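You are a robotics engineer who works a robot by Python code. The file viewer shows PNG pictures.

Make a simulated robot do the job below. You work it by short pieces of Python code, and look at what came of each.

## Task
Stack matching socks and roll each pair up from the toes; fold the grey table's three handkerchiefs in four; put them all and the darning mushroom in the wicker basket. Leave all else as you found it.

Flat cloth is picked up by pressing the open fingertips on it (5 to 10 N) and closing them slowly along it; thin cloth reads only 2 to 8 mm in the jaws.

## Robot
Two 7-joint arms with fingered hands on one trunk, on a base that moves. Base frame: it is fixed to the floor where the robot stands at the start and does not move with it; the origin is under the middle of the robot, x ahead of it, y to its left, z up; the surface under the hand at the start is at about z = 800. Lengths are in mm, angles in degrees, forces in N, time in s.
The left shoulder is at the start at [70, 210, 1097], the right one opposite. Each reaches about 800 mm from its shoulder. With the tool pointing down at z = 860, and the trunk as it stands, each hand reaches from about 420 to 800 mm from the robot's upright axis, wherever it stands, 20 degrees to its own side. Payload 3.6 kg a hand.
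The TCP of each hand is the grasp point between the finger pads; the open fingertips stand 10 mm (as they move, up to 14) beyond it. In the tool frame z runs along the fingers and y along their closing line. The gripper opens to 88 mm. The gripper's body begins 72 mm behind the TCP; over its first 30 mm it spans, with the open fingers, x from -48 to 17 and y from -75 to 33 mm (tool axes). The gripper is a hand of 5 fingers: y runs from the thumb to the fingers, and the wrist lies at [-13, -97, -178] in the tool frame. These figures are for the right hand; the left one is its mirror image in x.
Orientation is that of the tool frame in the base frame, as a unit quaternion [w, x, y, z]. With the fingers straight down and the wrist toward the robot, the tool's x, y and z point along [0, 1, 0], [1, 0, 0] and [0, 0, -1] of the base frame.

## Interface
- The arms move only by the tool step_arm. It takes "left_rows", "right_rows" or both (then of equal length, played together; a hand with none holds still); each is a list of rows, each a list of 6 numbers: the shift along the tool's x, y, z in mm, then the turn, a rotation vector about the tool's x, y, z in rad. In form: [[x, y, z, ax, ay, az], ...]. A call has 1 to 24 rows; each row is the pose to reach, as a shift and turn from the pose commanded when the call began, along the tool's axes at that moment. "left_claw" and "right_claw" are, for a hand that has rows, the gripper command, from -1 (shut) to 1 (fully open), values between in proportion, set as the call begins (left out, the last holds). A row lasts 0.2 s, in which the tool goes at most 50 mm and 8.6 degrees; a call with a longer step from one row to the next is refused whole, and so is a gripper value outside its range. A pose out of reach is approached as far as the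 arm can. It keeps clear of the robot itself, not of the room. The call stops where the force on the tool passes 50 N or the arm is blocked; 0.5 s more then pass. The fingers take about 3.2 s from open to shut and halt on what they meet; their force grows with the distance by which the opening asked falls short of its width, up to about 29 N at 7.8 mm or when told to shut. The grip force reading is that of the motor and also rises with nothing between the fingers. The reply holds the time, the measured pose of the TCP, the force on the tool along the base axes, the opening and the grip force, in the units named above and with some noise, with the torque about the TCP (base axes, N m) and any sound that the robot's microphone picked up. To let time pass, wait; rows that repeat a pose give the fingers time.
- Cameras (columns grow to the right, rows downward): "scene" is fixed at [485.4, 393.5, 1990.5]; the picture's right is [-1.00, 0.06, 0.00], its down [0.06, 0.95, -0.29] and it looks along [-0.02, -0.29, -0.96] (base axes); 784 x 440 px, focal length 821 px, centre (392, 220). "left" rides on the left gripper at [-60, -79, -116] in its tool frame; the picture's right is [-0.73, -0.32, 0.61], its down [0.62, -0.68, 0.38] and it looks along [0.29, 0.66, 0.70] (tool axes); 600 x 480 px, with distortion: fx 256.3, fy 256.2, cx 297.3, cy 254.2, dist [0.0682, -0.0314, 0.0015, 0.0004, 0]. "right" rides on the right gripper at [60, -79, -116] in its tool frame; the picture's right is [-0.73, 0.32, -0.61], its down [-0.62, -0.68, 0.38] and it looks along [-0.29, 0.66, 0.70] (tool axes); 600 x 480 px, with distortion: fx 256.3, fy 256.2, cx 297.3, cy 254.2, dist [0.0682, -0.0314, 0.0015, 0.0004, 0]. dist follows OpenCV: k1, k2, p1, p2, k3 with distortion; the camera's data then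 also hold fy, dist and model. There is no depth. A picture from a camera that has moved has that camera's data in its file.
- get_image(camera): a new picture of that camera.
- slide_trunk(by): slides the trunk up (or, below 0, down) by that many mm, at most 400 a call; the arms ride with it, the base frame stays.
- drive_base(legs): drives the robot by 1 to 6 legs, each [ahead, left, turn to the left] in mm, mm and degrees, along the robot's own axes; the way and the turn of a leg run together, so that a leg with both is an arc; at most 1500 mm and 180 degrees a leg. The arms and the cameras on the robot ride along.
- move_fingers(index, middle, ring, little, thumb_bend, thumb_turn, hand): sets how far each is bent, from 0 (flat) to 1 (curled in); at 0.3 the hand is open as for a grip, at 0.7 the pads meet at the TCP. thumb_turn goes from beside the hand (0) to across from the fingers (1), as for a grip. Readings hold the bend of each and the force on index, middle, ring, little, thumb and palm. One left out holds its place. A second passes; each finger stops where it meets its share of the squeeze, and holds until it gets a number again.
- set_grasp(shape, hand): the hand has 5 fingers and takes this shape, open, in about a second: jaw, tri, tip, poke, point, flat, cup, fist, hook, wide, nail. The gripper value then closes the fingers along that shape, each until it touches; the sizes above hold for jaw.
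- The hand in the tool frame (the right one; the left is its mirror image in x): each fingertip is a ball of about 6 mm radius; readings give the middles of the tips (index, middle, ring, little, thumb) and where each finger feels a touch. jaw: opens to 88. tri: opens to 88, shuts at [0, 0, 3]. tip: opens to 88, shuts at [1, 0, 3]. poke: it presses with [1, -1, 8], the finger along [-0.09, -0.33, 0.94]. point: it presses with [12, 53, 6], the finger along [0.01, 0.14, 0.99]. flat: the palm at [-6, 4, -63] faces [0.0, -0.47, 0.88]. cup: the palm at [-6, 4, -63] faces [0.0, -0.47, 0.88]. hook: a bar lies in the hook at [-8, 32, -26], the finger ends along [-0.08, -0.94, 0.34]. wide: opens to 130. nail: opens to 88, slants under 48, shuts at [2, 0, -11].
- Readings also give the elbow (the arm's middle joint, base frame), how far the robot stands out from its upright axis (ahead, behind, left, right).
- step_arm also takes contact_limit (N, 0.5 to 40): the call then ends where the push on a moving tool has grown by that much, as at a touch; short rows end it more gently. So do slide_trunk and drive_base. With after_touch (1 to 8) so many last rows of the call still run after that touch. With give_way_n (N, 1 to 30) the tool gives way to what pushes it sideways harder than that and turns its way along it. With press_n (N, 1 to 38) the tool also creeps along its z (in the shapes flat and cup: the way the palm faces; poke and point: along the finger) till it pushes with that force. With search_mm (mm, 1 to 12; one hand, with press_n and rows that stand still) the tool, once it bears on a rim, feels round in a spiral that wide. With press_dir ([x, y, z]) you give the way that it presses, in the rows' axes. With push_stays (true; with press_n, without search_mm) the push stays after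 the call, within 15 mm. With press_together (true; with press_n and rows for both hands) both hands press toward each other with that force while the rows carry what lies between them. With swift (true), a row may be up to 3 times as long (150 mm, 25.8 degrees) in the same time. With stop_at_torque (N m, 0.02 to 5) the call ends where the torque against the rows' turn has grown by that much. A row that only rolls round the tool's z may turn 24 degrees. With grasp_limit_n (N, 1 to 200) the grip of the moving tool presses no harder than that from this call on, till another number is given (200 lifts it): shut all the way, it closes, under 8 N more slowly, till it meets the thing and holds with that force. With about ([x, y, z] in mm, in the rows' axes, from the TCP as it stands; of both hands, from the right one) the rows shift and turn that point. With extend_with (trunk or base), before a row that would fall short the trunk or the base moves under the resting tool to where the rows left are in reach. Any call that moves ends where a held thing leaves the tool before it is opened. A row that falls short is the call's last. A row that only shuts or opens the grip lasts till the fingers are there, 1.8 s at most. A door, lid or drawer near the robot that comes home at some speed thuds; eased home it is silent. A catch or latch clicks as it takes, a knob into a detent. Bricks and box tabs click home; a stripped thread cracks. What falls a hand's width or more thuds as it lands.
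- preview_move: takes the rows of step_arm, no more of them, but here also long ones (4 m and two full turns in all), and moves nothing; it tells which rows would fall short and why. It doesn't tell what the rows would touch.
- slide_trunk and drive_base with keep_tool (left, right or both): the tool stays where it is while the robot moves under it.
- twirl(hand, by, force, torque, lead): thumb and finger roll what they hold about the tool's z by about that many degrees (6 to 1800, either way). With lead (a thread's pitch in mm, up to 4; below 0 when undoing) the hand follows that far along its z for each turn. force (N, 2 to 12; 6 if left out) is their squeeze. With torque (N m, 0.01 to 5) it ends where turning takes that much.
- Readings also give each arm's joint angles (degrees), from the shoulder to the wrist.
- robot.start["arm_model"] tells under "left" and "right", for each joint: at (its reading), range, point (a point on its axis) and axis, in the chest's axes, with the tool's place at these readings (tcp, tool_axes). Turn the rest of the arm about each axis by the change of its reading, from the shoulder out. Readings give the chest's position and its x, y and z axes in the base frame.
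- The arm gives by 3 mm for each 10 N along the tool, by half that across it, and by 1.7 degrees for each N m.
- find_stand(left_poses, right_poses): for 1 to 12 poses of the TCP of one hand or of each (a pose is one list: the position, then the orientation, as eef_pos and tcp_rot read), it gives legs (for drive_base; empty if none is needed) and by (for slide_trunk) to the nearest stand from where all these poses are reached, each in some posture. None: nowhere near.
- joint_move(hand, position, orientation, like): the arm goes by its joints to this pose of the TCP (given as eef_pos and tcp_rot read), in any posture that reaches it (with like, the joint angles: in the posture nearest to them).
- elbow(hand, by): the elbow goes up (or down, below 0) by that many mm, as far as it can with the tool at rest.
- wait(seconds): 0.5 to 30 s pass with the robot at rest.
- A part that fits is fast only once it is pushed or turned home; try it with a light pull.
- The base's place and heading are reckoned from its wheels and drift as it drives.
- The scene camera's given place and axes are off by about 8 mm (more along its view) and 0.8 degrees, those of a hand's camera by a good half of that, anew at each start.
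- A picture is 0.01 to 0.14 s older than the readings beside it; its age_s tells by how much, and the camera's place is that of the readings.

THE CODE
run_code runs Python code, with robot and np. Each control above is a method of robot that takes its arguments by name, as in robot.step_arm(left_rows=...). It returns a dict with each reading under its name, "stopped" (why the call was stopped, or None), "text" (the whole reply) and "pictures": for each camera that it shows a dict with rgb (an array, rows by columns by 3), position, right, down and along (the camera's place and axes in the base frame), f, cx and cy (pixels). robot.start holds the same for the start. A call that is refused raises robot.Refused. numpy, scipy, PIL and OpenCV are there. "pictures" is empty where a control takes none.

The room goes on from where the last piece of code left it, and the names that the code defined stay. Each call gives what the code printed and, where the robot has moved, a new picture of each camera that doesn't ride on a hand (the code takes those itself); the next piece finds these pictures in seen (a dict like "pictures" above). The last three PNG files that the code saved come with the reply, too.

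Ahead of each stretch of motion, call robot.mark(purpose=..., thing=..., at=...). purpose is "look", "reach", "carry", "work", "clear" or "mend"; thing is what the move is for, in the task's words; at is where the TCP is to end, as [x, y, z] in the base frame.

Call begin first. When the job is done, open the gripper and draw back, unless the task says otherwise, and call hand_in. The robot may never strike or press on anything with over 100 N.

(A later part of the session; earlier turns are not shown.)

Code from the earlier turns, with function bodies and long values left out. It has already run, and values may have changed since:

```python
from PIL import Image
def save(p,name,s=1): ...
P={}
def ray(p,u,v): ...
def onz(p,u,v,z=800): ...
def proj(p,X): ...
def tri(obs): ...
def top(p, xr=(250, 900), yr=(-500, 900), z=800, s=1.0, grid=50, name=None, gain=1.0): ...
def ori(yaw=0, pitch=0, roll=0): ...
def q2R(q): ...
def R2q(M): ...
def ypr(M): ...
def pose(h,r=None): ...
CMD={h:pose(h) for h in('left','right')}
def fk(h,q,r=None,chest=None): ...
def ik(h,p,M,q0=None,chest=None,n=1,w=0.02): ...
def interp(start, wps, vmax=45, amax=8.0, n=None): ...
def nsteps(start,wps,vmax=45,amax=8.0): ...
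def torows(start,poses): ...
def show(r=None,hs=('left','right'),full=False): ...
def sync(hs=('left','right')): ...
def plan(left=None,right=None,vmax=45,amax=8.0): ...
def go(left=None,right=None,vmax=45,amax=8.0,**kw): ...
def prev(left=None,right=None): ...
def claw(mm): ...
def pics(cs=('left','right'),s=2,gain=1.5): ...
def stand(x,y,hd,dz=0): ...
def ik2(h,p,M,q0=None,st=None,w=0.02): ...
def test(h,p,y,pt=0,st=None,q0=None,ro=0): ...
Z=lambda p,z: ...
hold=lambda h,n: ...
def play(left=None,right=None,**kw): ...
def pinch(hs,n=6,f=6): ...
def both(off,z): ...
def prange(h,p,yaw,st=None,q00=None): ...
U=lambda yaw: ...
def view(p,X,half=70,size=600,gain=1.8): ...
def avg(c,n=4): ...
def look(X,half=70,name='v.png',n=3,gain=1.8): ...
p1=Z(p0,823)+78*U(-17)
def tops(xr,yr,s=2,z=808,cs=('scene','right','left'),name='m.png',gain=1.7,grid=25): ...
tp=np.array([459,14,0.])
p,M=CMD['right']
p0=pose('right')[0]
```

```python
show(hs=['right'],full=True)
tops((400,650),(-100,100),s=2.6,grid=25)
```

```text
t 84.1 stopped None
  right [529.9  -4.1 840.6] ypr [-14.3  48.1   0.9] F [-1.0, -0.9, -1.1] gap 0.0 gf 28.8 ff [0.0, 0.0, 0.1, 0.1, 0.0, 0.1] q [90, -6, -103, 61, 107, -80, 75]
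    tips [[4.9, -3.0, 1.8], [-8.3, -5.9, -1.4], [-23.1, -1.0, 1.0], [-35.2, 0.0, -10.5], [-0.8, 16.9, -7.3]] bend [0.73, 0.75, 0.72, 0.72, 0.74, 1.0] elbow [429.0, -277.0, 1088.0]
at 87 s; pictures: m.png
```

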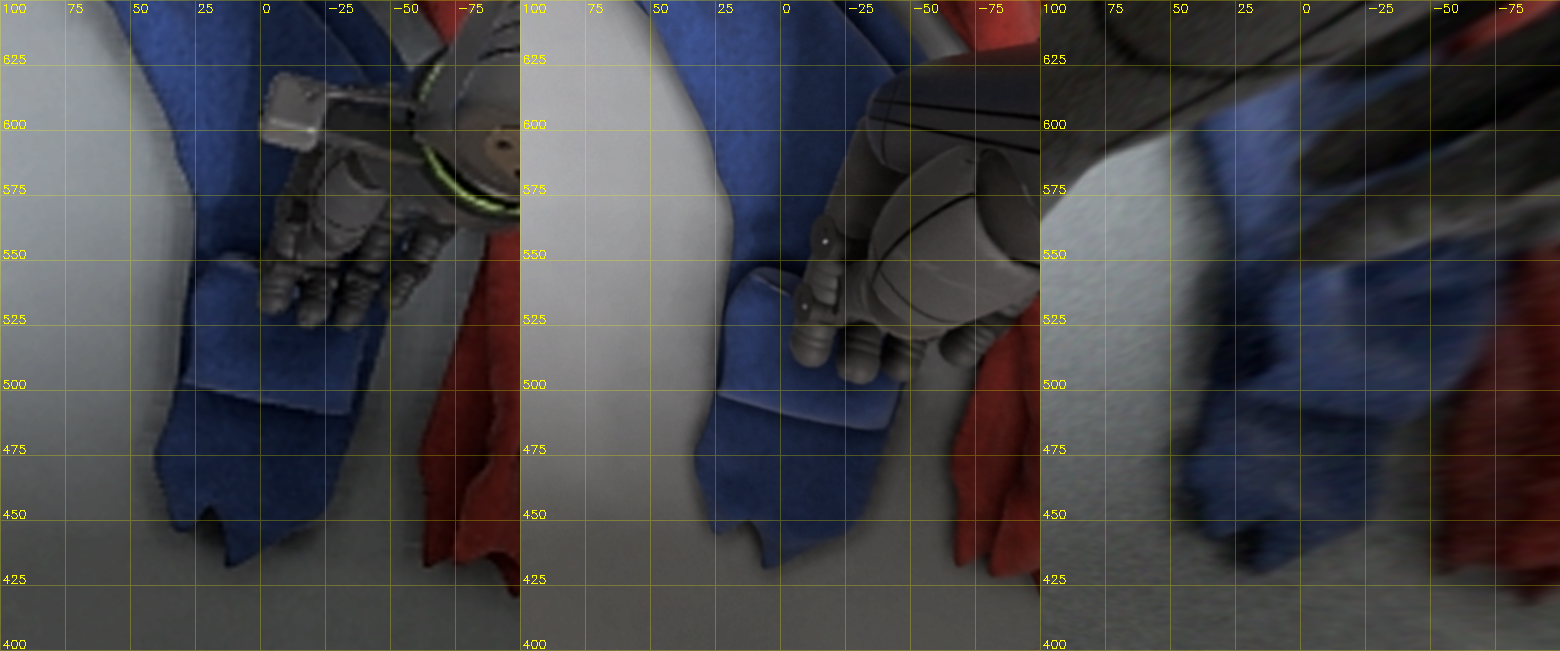

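```python
robot.mark(purpose='mend',thing='blue socks',at=[465,4,811])
tp=np.array([464,5,0.])
go(right=[(Z(tp,858)+[30,-5,0],ori(-8,22)),(Z(tp,832),ori(-4,0))],vmax=14,amax=6,rc=claw(25),grasp_limit_n=10)
show(hs=['right'],full=True)
go(right=[(Z(tp,811),ori(-4,0))],vmax=9)
play(None,hold('right',3),press_n=6); show(hs=['right'],full=True)
look([470,5,810],name='v1.png',half=50)
play(None,hold('right',7),rc=-1,press_n=6); show(hs=['right'],full=True)
look([470,5,810],name='v2.png',half=50)
```

```text
t 89.3 stopped None
  right [464.4   4.4 831.5] ypr [-4.  -0.  -0.2] F [0.0, -0.7, -0.2] gap 24.3 gf 0.1 ff [0.0, 0.0, 0.0, 0.1, 0.0, 0.0] q [101, -10, -114, 107, 60, -81, 124]
    tips [[9.1, 21.4, 2.8], [-10.1, 19.2, 2.9], [-23.4, 19.5, 0.2], [-36.2, 20.3, -11.0], [-3.5, -21.3, 2.8]] bend [0.56, 0.58, 0.59, 0.59, 0.59, 1.0] elbow [423.0, -257.0, 1144.0]
t 91.5 stopped None
  right [464.5   4.9 810.8] ypr [-4.  -0.1 -0.1] F [0.7, 0.2, 6.9] gap 26.2 gf 0.0 ff [0.0, 0.0, 0.0, 0.0, 0.0, 0.0] q [99, -11, -116, 106, 57, -80, 126]
    tips [[5.1, 17.5, 2.9], [-9.1, 17.9, 2.9], [-23.4, 19.5, 0.2], [-36.2, 20.3, -11.0], [0.3, -18.8, 2.1]] bend [0.59, 0.59, 0.59, 0.59, 0.57, 1.0] elbow [424.0, -253.0, 1129.0]
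t 94.7 stopped None
  right [464.1   4.9 811.1] ypr [-4.   0.1 -0.2] F [0.7, 0.0, 6.8] gap 0.0 gf 9.7 ff [0.1, 0.1, 0.0, 0.0, 0.1, 0.0] q [99, -11, -116, 106, 57, -80, 125]
    tips [[7.1, 1.8, 3.2], [-10.3, 2.5, 2.3], [-22.2, -2.7, 0.3], [-36.2, 0.3, -10.1], [-0.6, -8.6, 3.2]] bend [0.7, 0.71, 0.72, 0.72, 0.7, 1.0] elbow [424.0, -253.0, 1129.0]
at 95 s; pictures: scene, v1.png, v2.png
```

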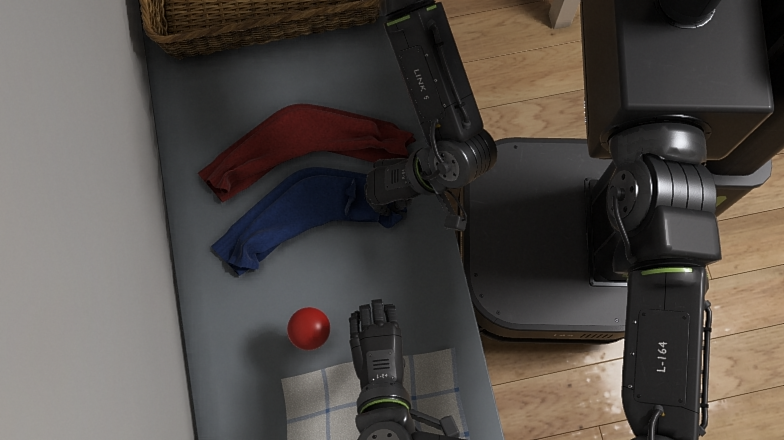

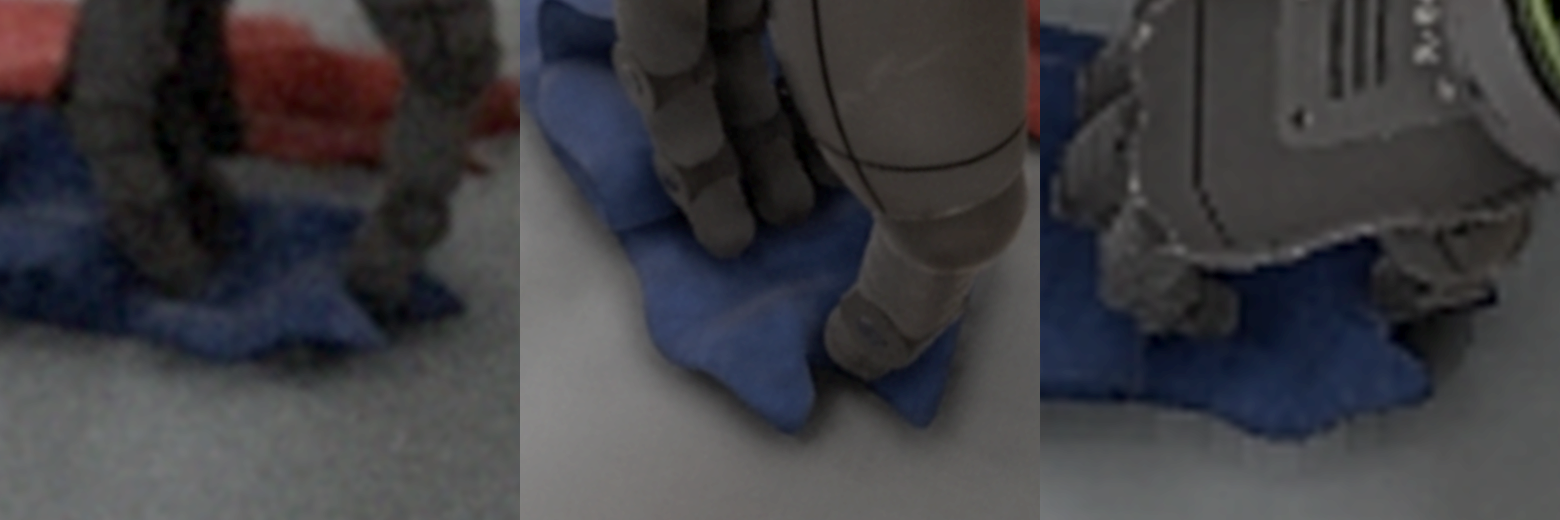

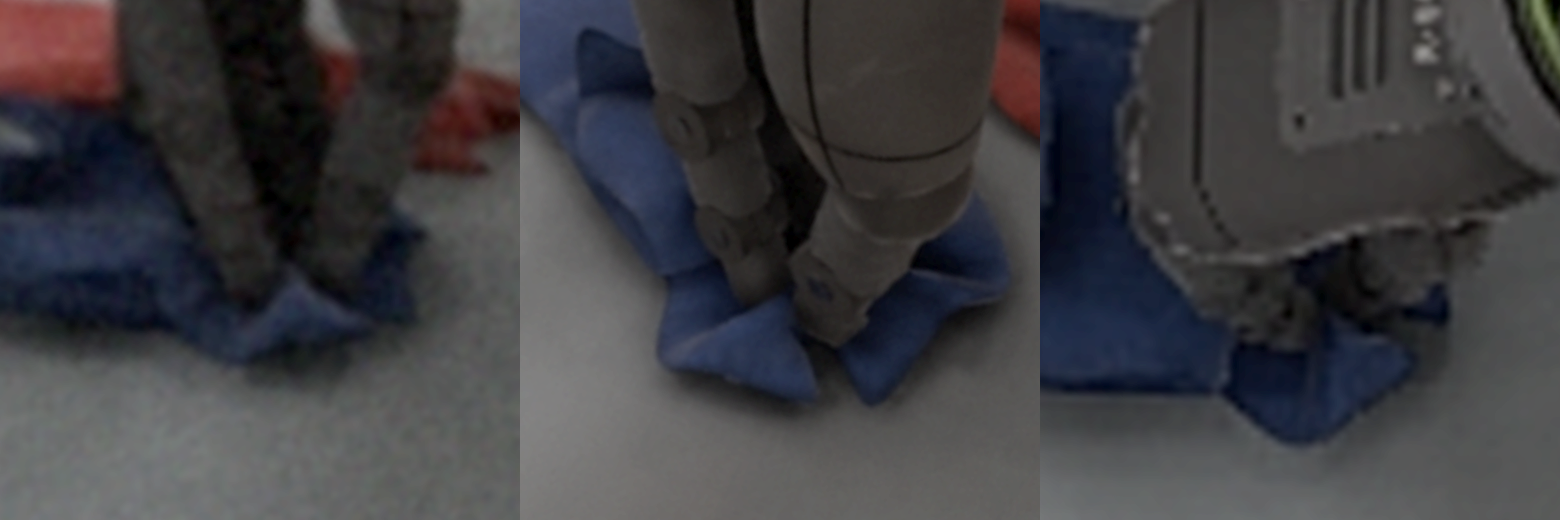

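```python
robot.mark(purpose='work',thing='blue socks',at=[530,-10,842])
p0=pose('right')[0]
go(right=[(Z(p0,830)+4*U(-15),ori(-6,8)),(Z(p0,850)+22*U(-15),ori(-9,24))],vmax=12); show(hs=['right'])
look([490,0,820],name='v1.png',half=60)
```

```text
t 96.2 stopped None
  right [ 4.858e+02 -8.000e-01  8.522e+02] ypr [-8.8 24.2  0.2] F [-0.3, -0.5, -0.9] gap 0.0 gf 9.5 ff [0.0, 0.0, 0.0, 0.0, 0.0, 0.1] q [94, -2, -101, 92, 81, -80, 100]
at 96 s; pictures: scene, v1.png
```

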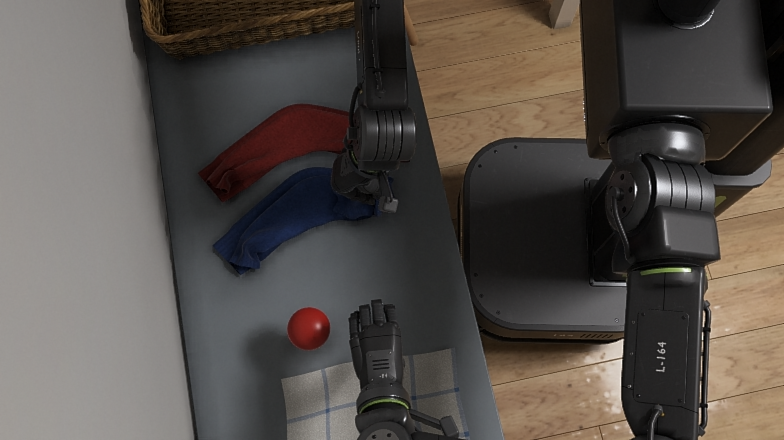

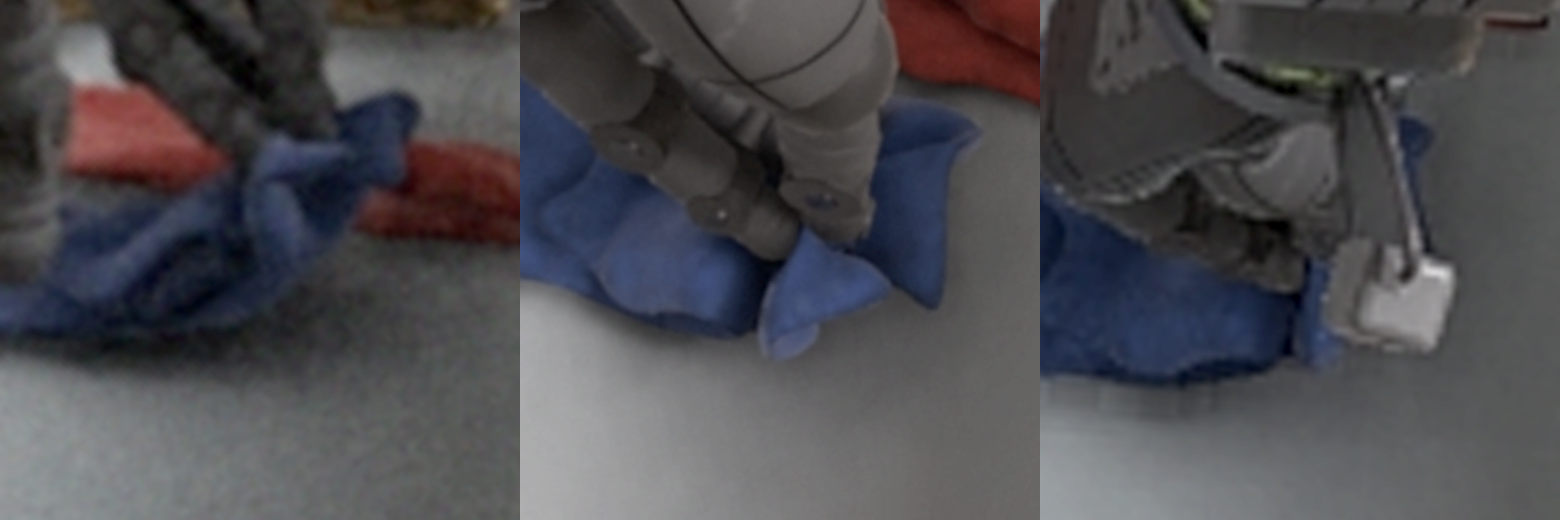

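```python
go(right=[(Z(p0,860)+46*U(-15),ori(-11,36)),(Z(p0,857)+68*U(-15),ori(-12,46)),(Z(p0,844)+86*U(-15),ori(-12,52))],vmax=11); show(hs=['right'])
look([535,-10,820],name='v1.png',half=60)
```

```text
t 98.6 stopped None
  right [547.2 -17.6 843.6] ypr [-12.5  51.8  -0.3] F [-1.0, -0.8, -0.9] gap 0.0 gf 10.2 ff [0.0, 0.0, 0.0, 0.0, 0.1, 0.0] q [93, -11, -113, 50, 122, -81, 62]
at 99 s; pictures: scene, v1.png
```

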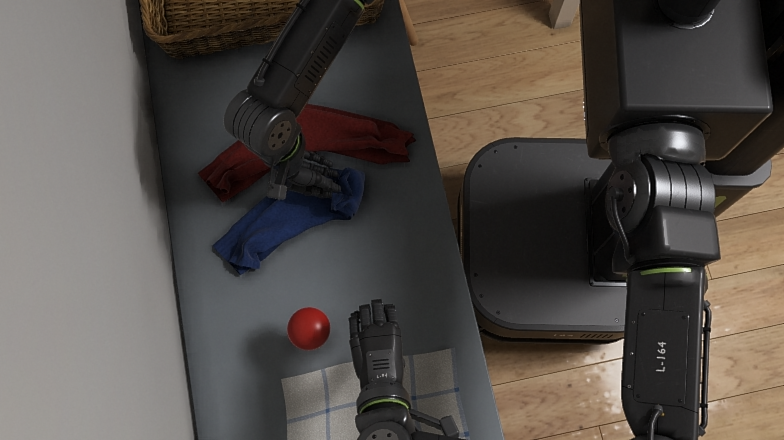

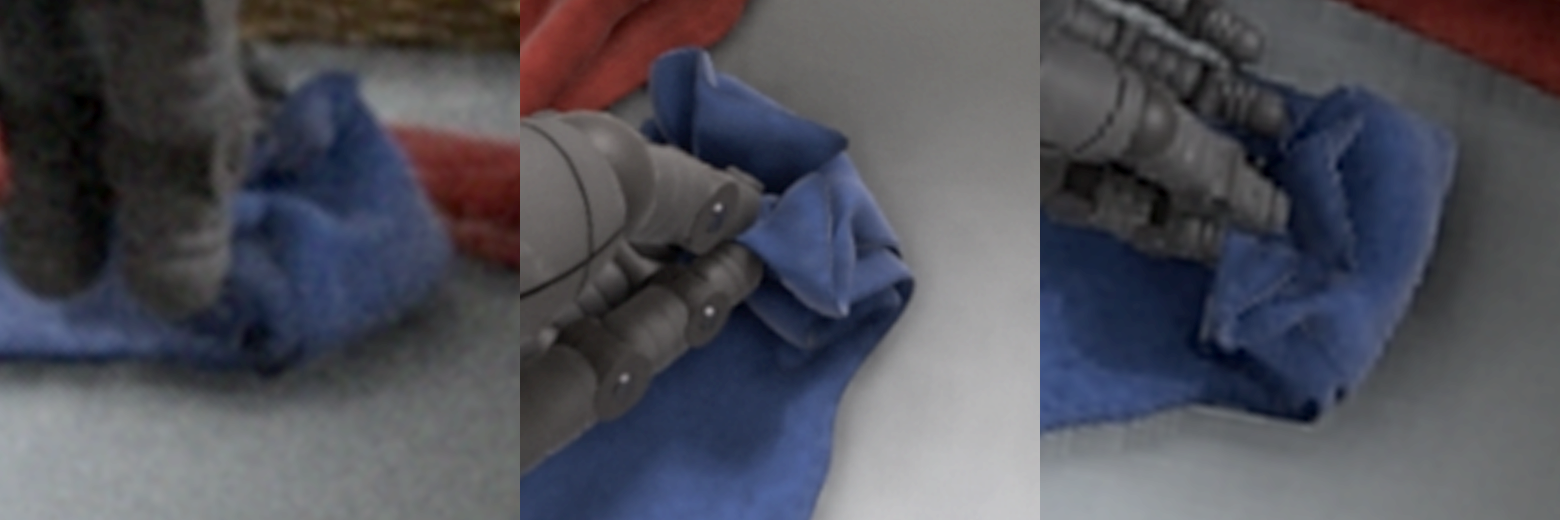

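```python
p1=Z(p0,836)+103*U(-14); M=ori(-11,50)
go(right=[(p1,M)],vmax=8); show(hs=['right'])
robot.mark(purpose='clear',thing='blue socks',at=(Z(p1,880)).tolist())
play(None,interp(CMD['right'],[(p1+[0,0,6],M)],n=[4]),rc=claw(18))
go(right=[(p1-14*M[:,2]+[0,0,14],ori(-10,46)),(Z(p1,885)+[-10,0,0],ori(-6,25))],vmax=12,rc=claw(40)); show(hs=['right'])
look([545,-15,820],name='v1.png',half=60)
tops((450,770),(-120,120),s=2.2,grid=25)
```

```text
t 99.7 stopped None
  right [564.1 -19.6 836.1] ypr [-11.   49.9  -0.1] F [-1.1, -1.3, -1.2] gap 0.0 gf 9.9 ff [0.1, 0.0, 0.0, 0.0, 0.0, 0.0] q [93, -14, -116, 43, 123, -80, 57]
t 102.4 stopped None
  right [552.9 -20.6 885. ] ypr [-5.9 24.9  0.1] F [-0.3, -0.2, -0.5] gap 39.9 gf 0.0 ff [0.1, 0.0, 0.1, 0.1, 0.0, 0.1] q [103, -3, -108, 79, 94, -72, 82]
at 102 s; pictures: scene, v1.png, m.png
```

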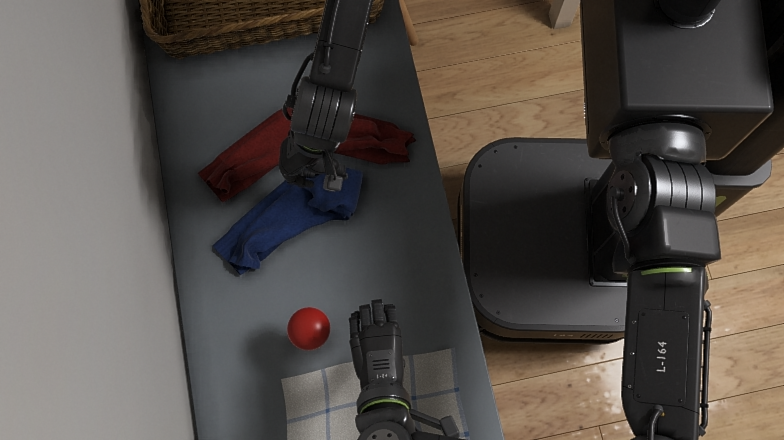

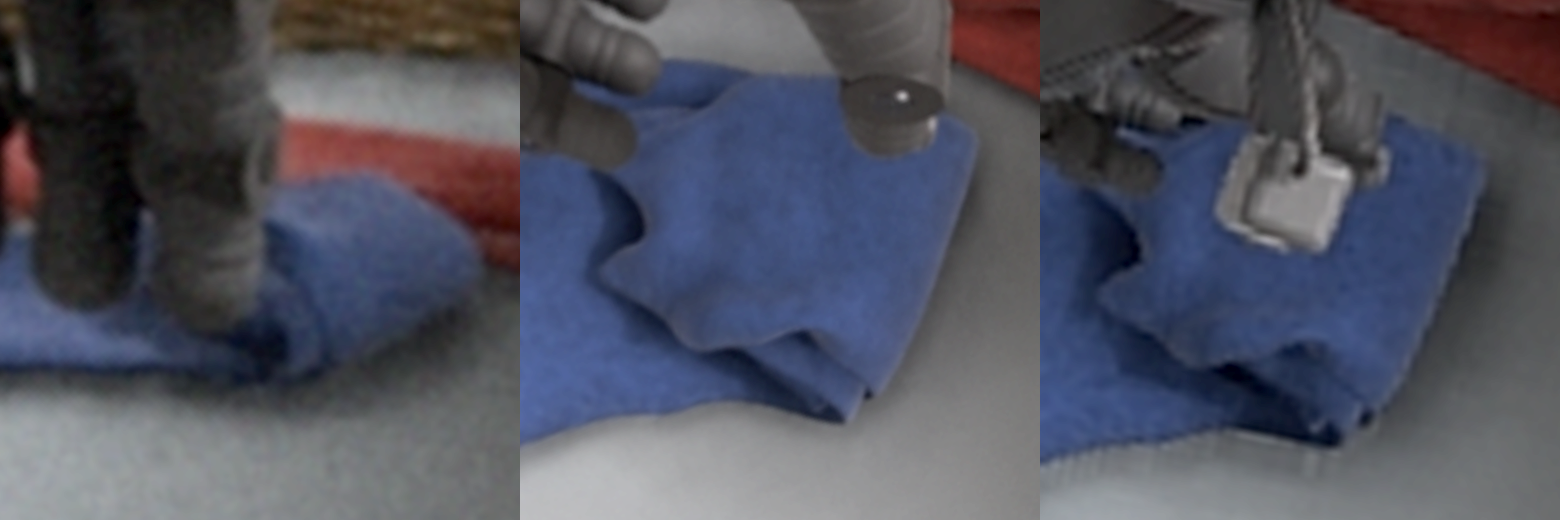

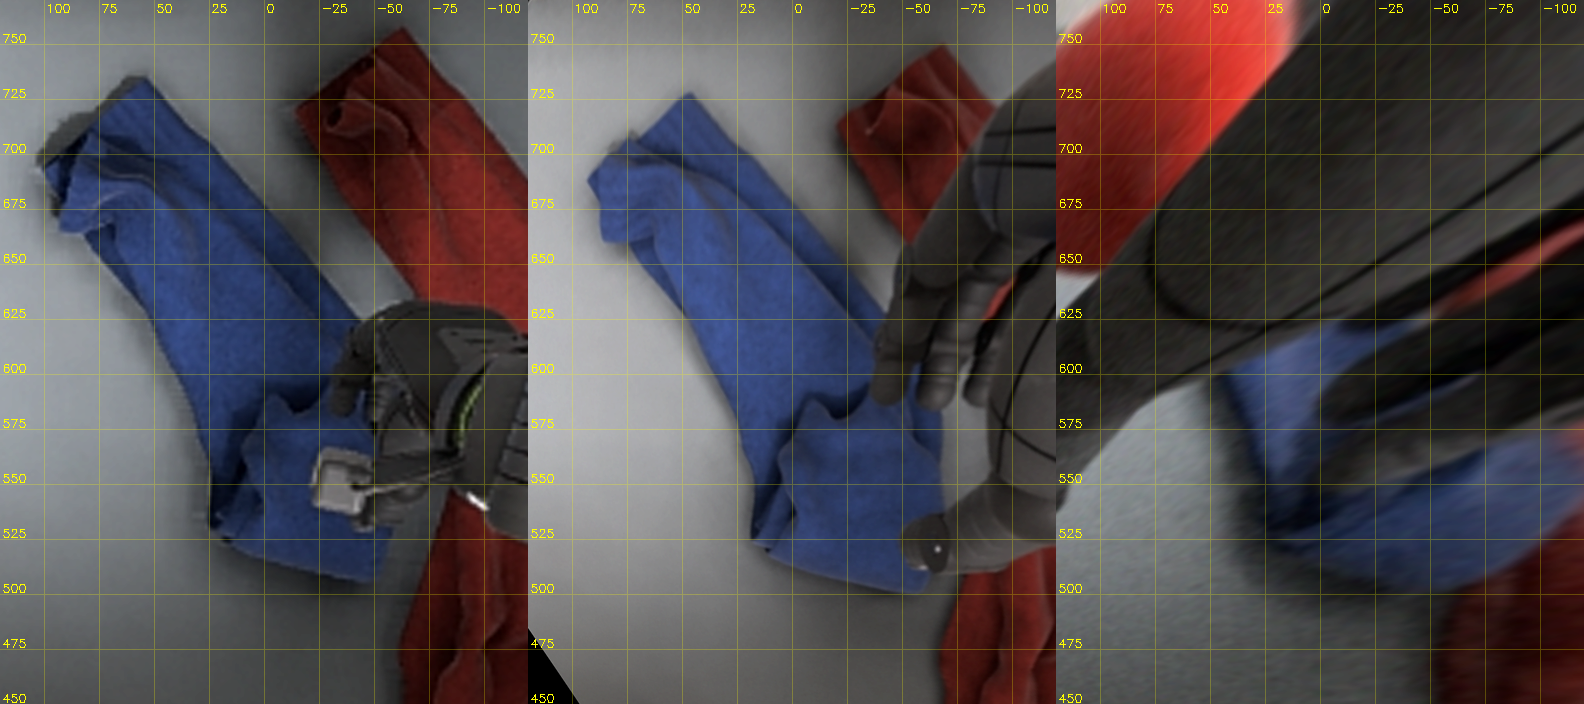

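```python
def tcp_from_thumb(tx,ty,gap,yaw,pitch,zt=807.5):
    M=ori(yaw,pitch); return np.array([tx,ty,zt])-M@np.array([0,-(gap/2+6),3.]),M
g,M=tcp_from_thumb(501,-14,34,-4,-15); print(g)
robot.mark(purpose='reach',thing='blue socks',at=g.tolist())
w=[(g+[0,0,32],M),(g,M)]
r=interp(CMD['right'],w[:1],20)+interp(w[0],w[1:],10)
print(prev(None,r))
```

```text
[522.3876105  -15.49556742 816.35061552]
every row is in reach
right fingertips at the last pose, as now bent (base frame): [[549.0, -12.0, 820.0], [548.0, -26.0, 820.0], [547.0, -40.0, 822.0], [545.0, -53.0, 833.0], [498.0, -14.0, 808.0]]
at 102 s; pictures: scene
```

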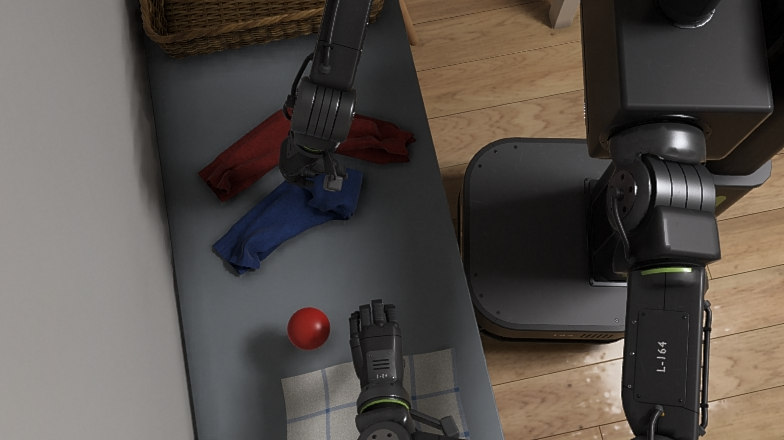

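```python
g=g+[-2,0,0]
w=[(g+[0,0,32],M),(g,M)]
play(None,interp(CMD['right'],w[:1],20)+interp(w[0],w[1:],10),rc=claw(34)); show(hs=['right'],full=True)
look([525,-15,815],name='v1.png',half=55)
play(None,interp(CMD['right'],[(g+[7,-1,-2.5],M)],n=[6])+[(g+[7,-1,-2.5],M)]*2,rc=-1,grasp_limit_n=10); show(hs=['right'],full=True)
look([525,-15,815],name='v2.png',half=55)
```

```text
t 104.6 stopped None
  right [521.2 -15.5 816.9] ypr [ -4.2 -14.9   0.3] F [-0.3, -0.4, 0.6] gap 35.0 gf 0.1 ff [0.0, 0.0, 0.0, 0.1, 0.1, 0.1] q [103, -13, -124, 105, 46, -81, 133]
    tips [[4.9, 23.8, 2.7], [-8.3, 22.5, 3.3], [-23.1, 23.0, 1.3], [-36.3, 24.8, -9.5], [0.0, -23.4, 2.0]] bend [0.54, 0.55, 0.54, 0.54, 0.53, 1.0] elbow [420.0, -247.0, 1146.0]
t 106.8 stopped None
  right [527.4 -16.6 816.6] ypr [ -4.  -15.1  -0.3] F [2.3, -0.3, 8.0] gap 1.1 gf 10.1 ff [0.1, 0.0, 0.1, 0.0, 0.1, 0.1] q [102, -12, -124, 104, 45, -81, 131]
    tips [[5.1, 6.7, 6.2], [-8.6, 7.1, 3.7], [-23.1, -0.7, 1.2], [-36.4, -0.2, -9.8], [-0.3, -11.5, 2.3]] bend [0.66, 0.68, 0.71, 0.72, 0.67, 1.0] elbow [422.0, -250.0, 1141.0]
at 108 s; pictures: scene, v1.png, v2.png
```

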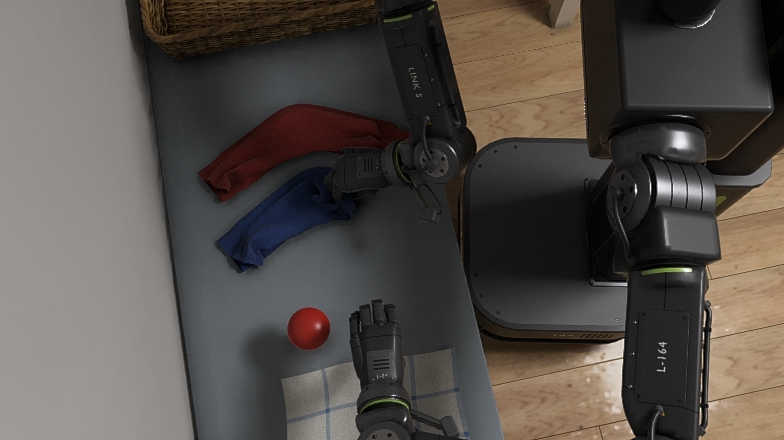

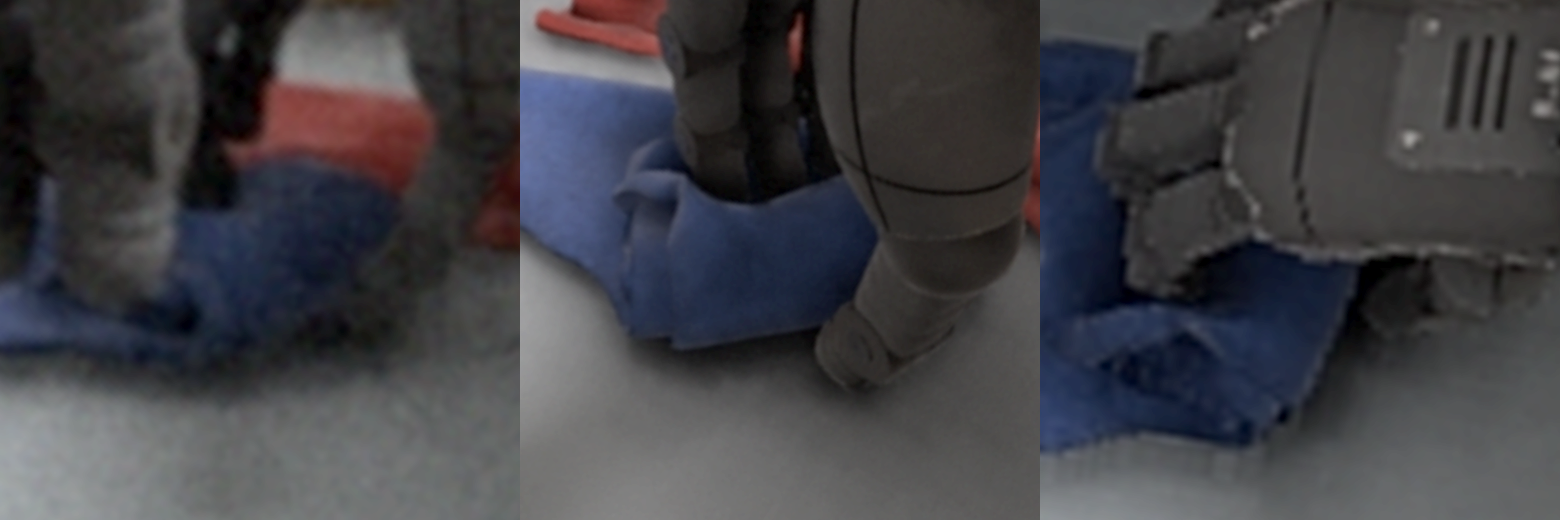

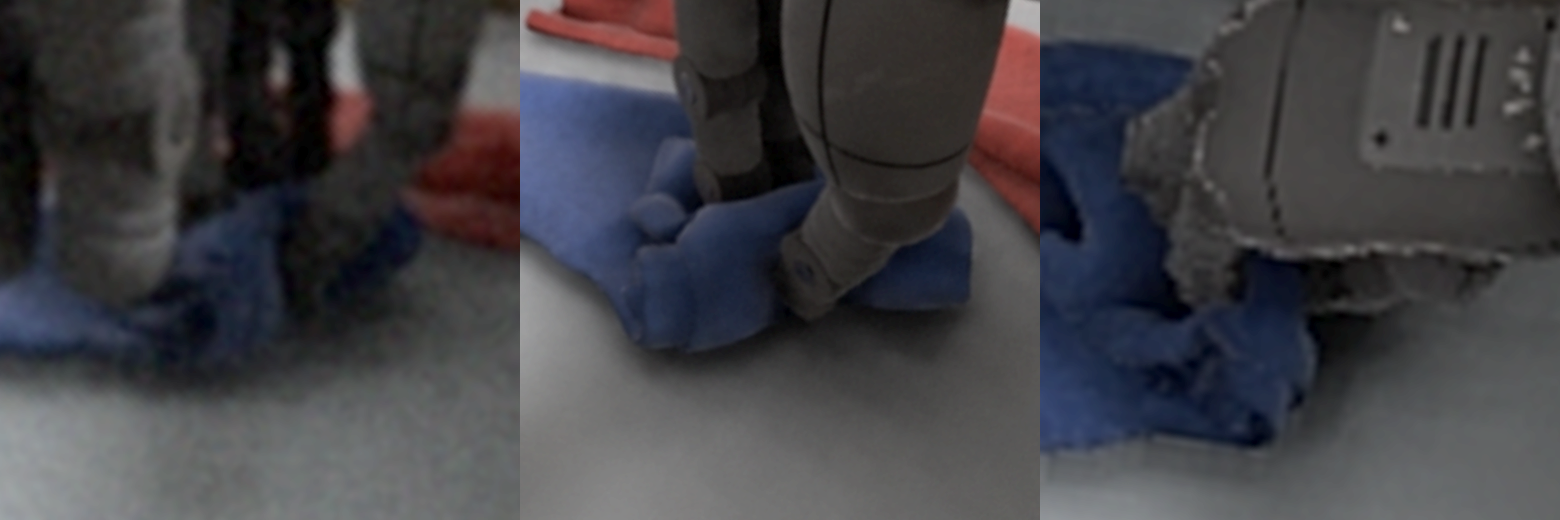

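```python
robot.mark(purpose='work',thing='blue socks',at=[525,12,845])
w=[(np.array([515,-12,842.]),ori(-2,0)),(np.array([480,-6,866.]),ori(4,18)),(np.array([462,-2,874.]),ori(8,34))]
r=interp(CMD['right'],w,12); print(prev(None,r))
play(None,r); show(hs=['right'])
look([485,-5,835],name='v1.png',half=70)
```

```text
every row is in reach
right fingertips at the last pose, as now bent (base frame): [[465.0, 3.0, 868.0], [467.0, -12.0, 868.0], [465.0, -26.0, 874.0], [473.0, -37.0, 883.0], [452.0, -4.0, 879.0]]
t 110.1 stopped None
  right [462.   -1.9 875.1] ypr [ 8.1 34.   0. ] F [0.3, -0.6, -0.6] gap 0.4 gf 10.1 ff [0.0, 0.0, 0.0, 0.0, 0.0, 0.1] q [98, -3, -102, 89, 95, -78, 78]
at 110 s; pictures: scene, v1.png
```

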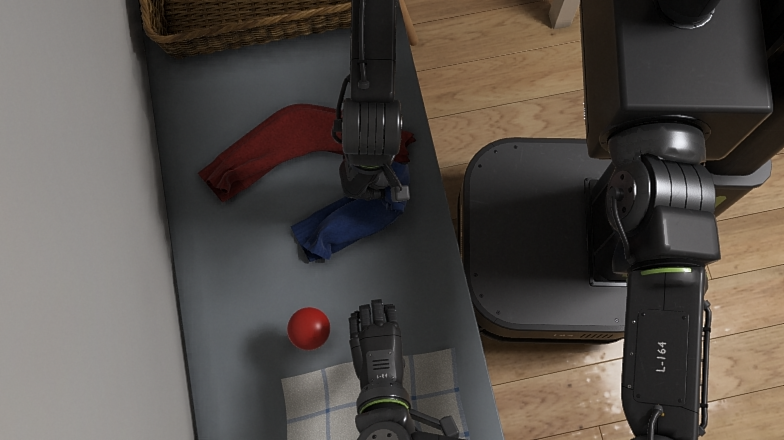

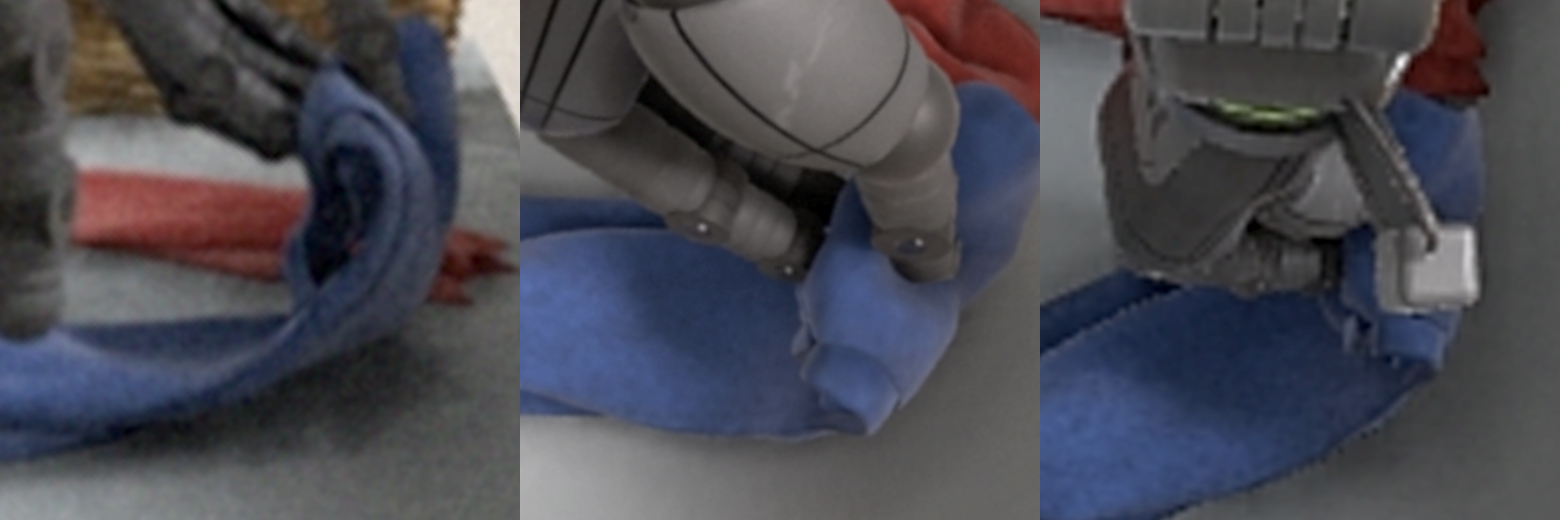

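```python
w=[(np.array([480,4,862.]),ori(14,43)),(np.array([505,14,850.]),ori(20,50)),(np.array([522,21,838.]),ori(24,53))]
r=interp(CMD['right'],w,10); print(prev(None,r))
play(None,r); show(hs=['right'])
look([495,5,825],name='v1.png',half=70)
```

```text
right hand would fall short: row 7, 8, 9 (row 7: joint 2, 6 at its end (1 is at the shoulder); short by 5.0 mm and 1.0 degrees; no clear posture reaches the last pose from here; it does with the base 100.0 mm ahead and 0.0 to the left; it does with the tool turned by [10.0, -7.0, -8.0] degrees about the base axes; with extend_with the robot looks for a place from which the rows are in reach)
right fingertips at the last pose, as now bent (base frame): [[521.0, 26.0, 831.0], [526.0, 12.0, 832.0], [531.0, 0.0, 839.0], [545.0, -9.0, 844.0], [514.0, 17.0, 846.0]]
!! off target right [-14.6  -6.6  10.4] 4.695869032733782
t 112.2 stopped None
  right [507.4  14.4 848.4] ypr [20.3 50.2  0.1] F [-0.8, -0.4, 0.0] gap 0.0 gf 9.9 ff [0.0, 0.0, 0.1, 0.0, 0.1, 0.0] q [99, -23, -124, 47, 131, -80, 34]
at 112 s; pictures: scene, v1.png
```

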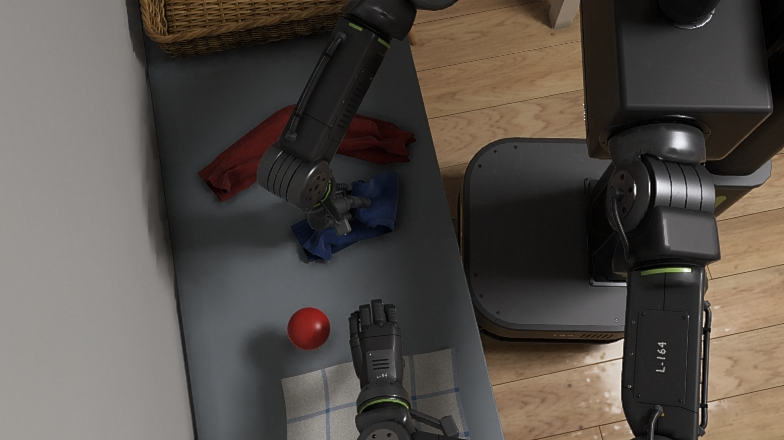

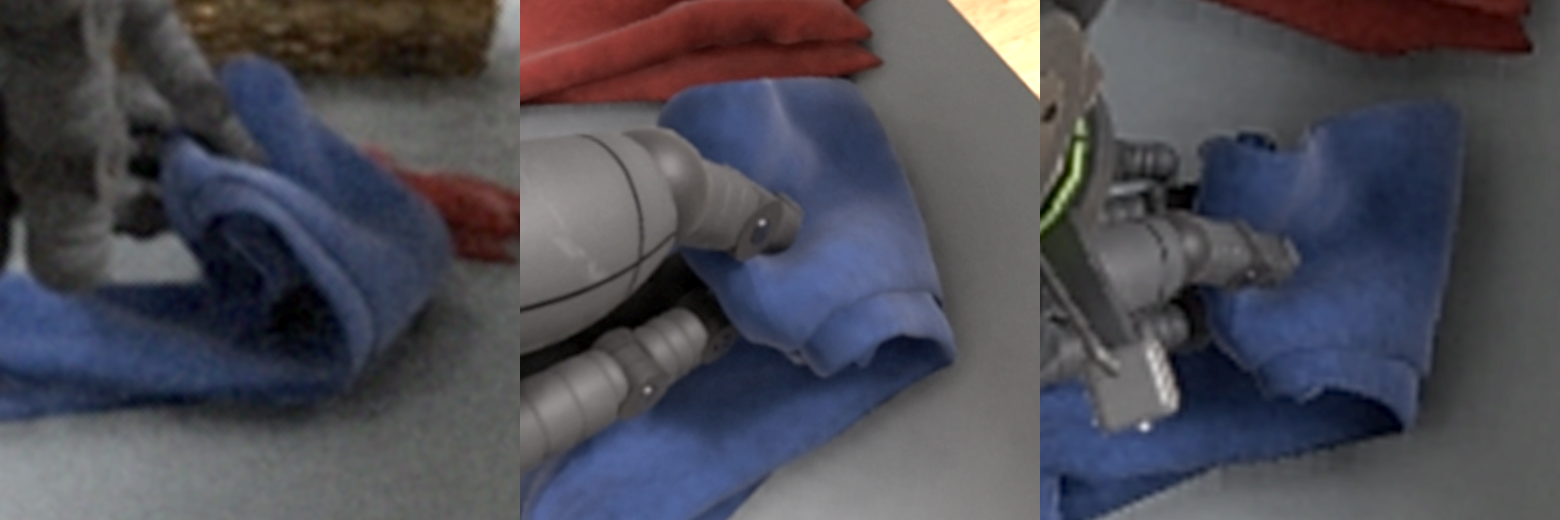

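```python
def okplay(l=None,r=None,**kw):
    for i in range(0,1):
        n=max(len(l or []),len(r or []))
        st=max(1,int(np.ceil(n/24)))
        pad=lambda s:(list(s)+[s[-1]]*(n-len(s))) if s else None
        sub=lambda s:(pad(s)[::-1][::st][::-1]) if s else None
        t=prev(sub(l),sub(r))
        if 'every row is in reach' not in t: raise RuntimeError(t)
    return play(l,r,**kw)
p1=np.array([514,15,835.]); M=ori(19,44)
okplay(None,interp(CMD['right'],[(p1,M)],7)); show(hs=['right'])
robot.mark(purpose='clear',thing='blue socks',at=(Z(p1,880)).tolist())
play(None,interp(CMD['right'],[(p1+[1,0,5],ori(19,42))],n=[4]),rc=claw(24))
okplay(None,interp(CMD['right'],[(p1-14*M[:,2]+[0,0,14],ori(19,34)),(Z(p1,880)+[-15,-5,0],ori(19,10))],12),rc=claw(44)); show(hs=['right'])
look([490,5,820],name='v1.png',half=70)
tops((420,680),(-100,130),s=2.3,grid=25,z=812)
```

```text
t 113.4 stopped None
  right [513.1  14.8 835. ] ypr [19.5 44.   0.4] F [-0.6, -0.3, 0.0] gap 0.0 gf 10.2 ff [0.0, 0.1, 0.0, 0.0, 0.0, 0.0] q [99, -19, -120, 56, 123, -73, 41]
t 116.4 stopped None
  right [497.8  10.6 880.6] ypr [18.6 10.  -0.1] F [0.3, 0.1, -0.4] gap 43.7 gf 0.2 ff [0.0, 0.0, 0.1, 0.0, 0.0, 0.1] q [101, -1, -104, 100, 71, -69, 84]
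at 116 s; pictures: scene, v1.png, m.png
```

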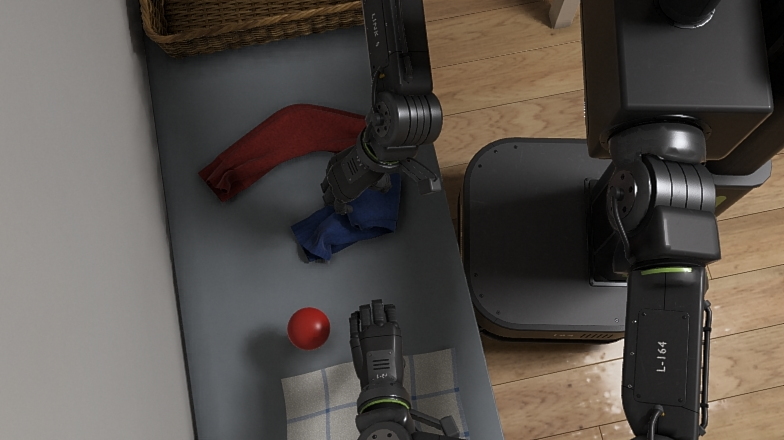

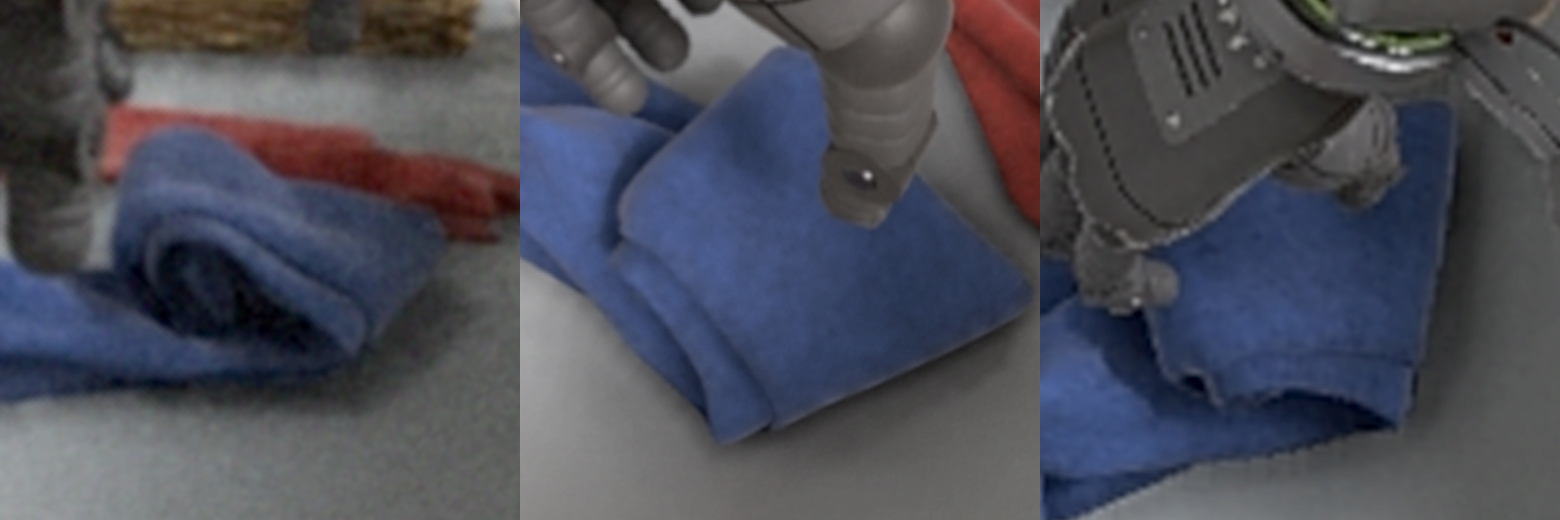

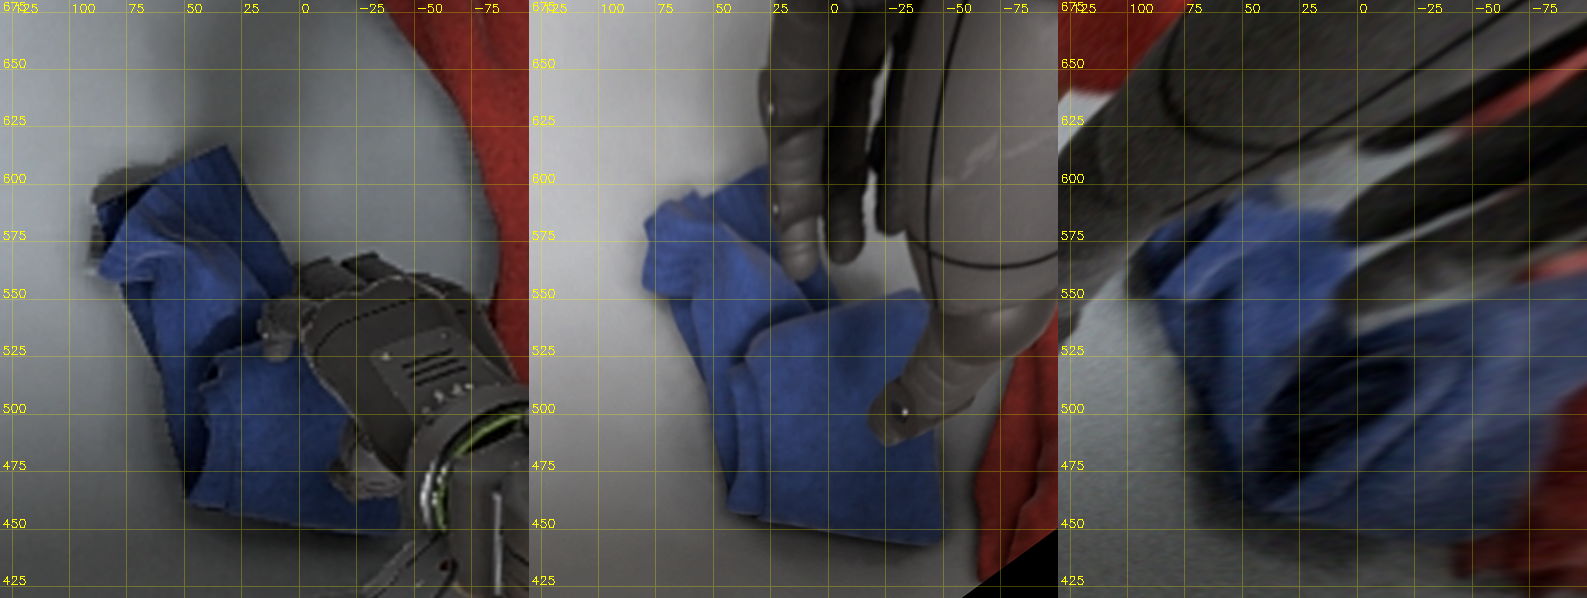

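```python
g,M=tcp_from_thumb(473,-3,42,14,-22,zt=811); print(g)
robot.mark(purpose='reach',thing='blue socks',at=g.tolist())
w=[(g+[0,0,34],M),(g,M)]
okplay(None,interp(CMD['right'],w[:1],20)+interp(w[0],w[1:],10)); show(hs=['right'])
look([495,5,820],name='v1.png',half=60)
play(None,interp(CMD['right'],[(g+[2,0,-2],M)],n=[7]),rc=claw(13)); show(hs=['right'],full=True)
look([495,5,820],name='v2.png',half=60)
```

```text
[496.19991082   2.78438743 823.89592959]
t 118.6 stopped None
  right [495.3   2.4 825.5] ypr [ 14.2 -21.8   0.2] F [-1.2, -0.5, 6.6] gap 42.2 gf 0.1 ff [0.1, 0.0, 0.0, 0.1, 0.0, 0.0] q [100, -9, -125, 115, 26, -81, 128]
t 121.3 stopped None
  right [499.4   2.6 823.3] ypr [ 13.9 -22.3  -0.1] F [-0.1, -0.1, 0.0] gap 16.0 gf 9.8 ff [0.0, 0.0, 0.0, 0.0, 0.0, 0.1] q [100, -9, -125, 114, 26, -81, 128]
    tips [[5.7, 12.0, 3.3], [-9.1, 12.7, 1.7], [-23.0, 10.1, 0.0], [-36.5, 9.9, -9.5], [1.6, -8.4, 0.2]] bend [0.65, 0.65, 0.67, 0.68, 0.64, 1.0] elbow [426.0, -267.0, 1130.0]
at 123 s; pictures: scene, v1.png, v2.png
```

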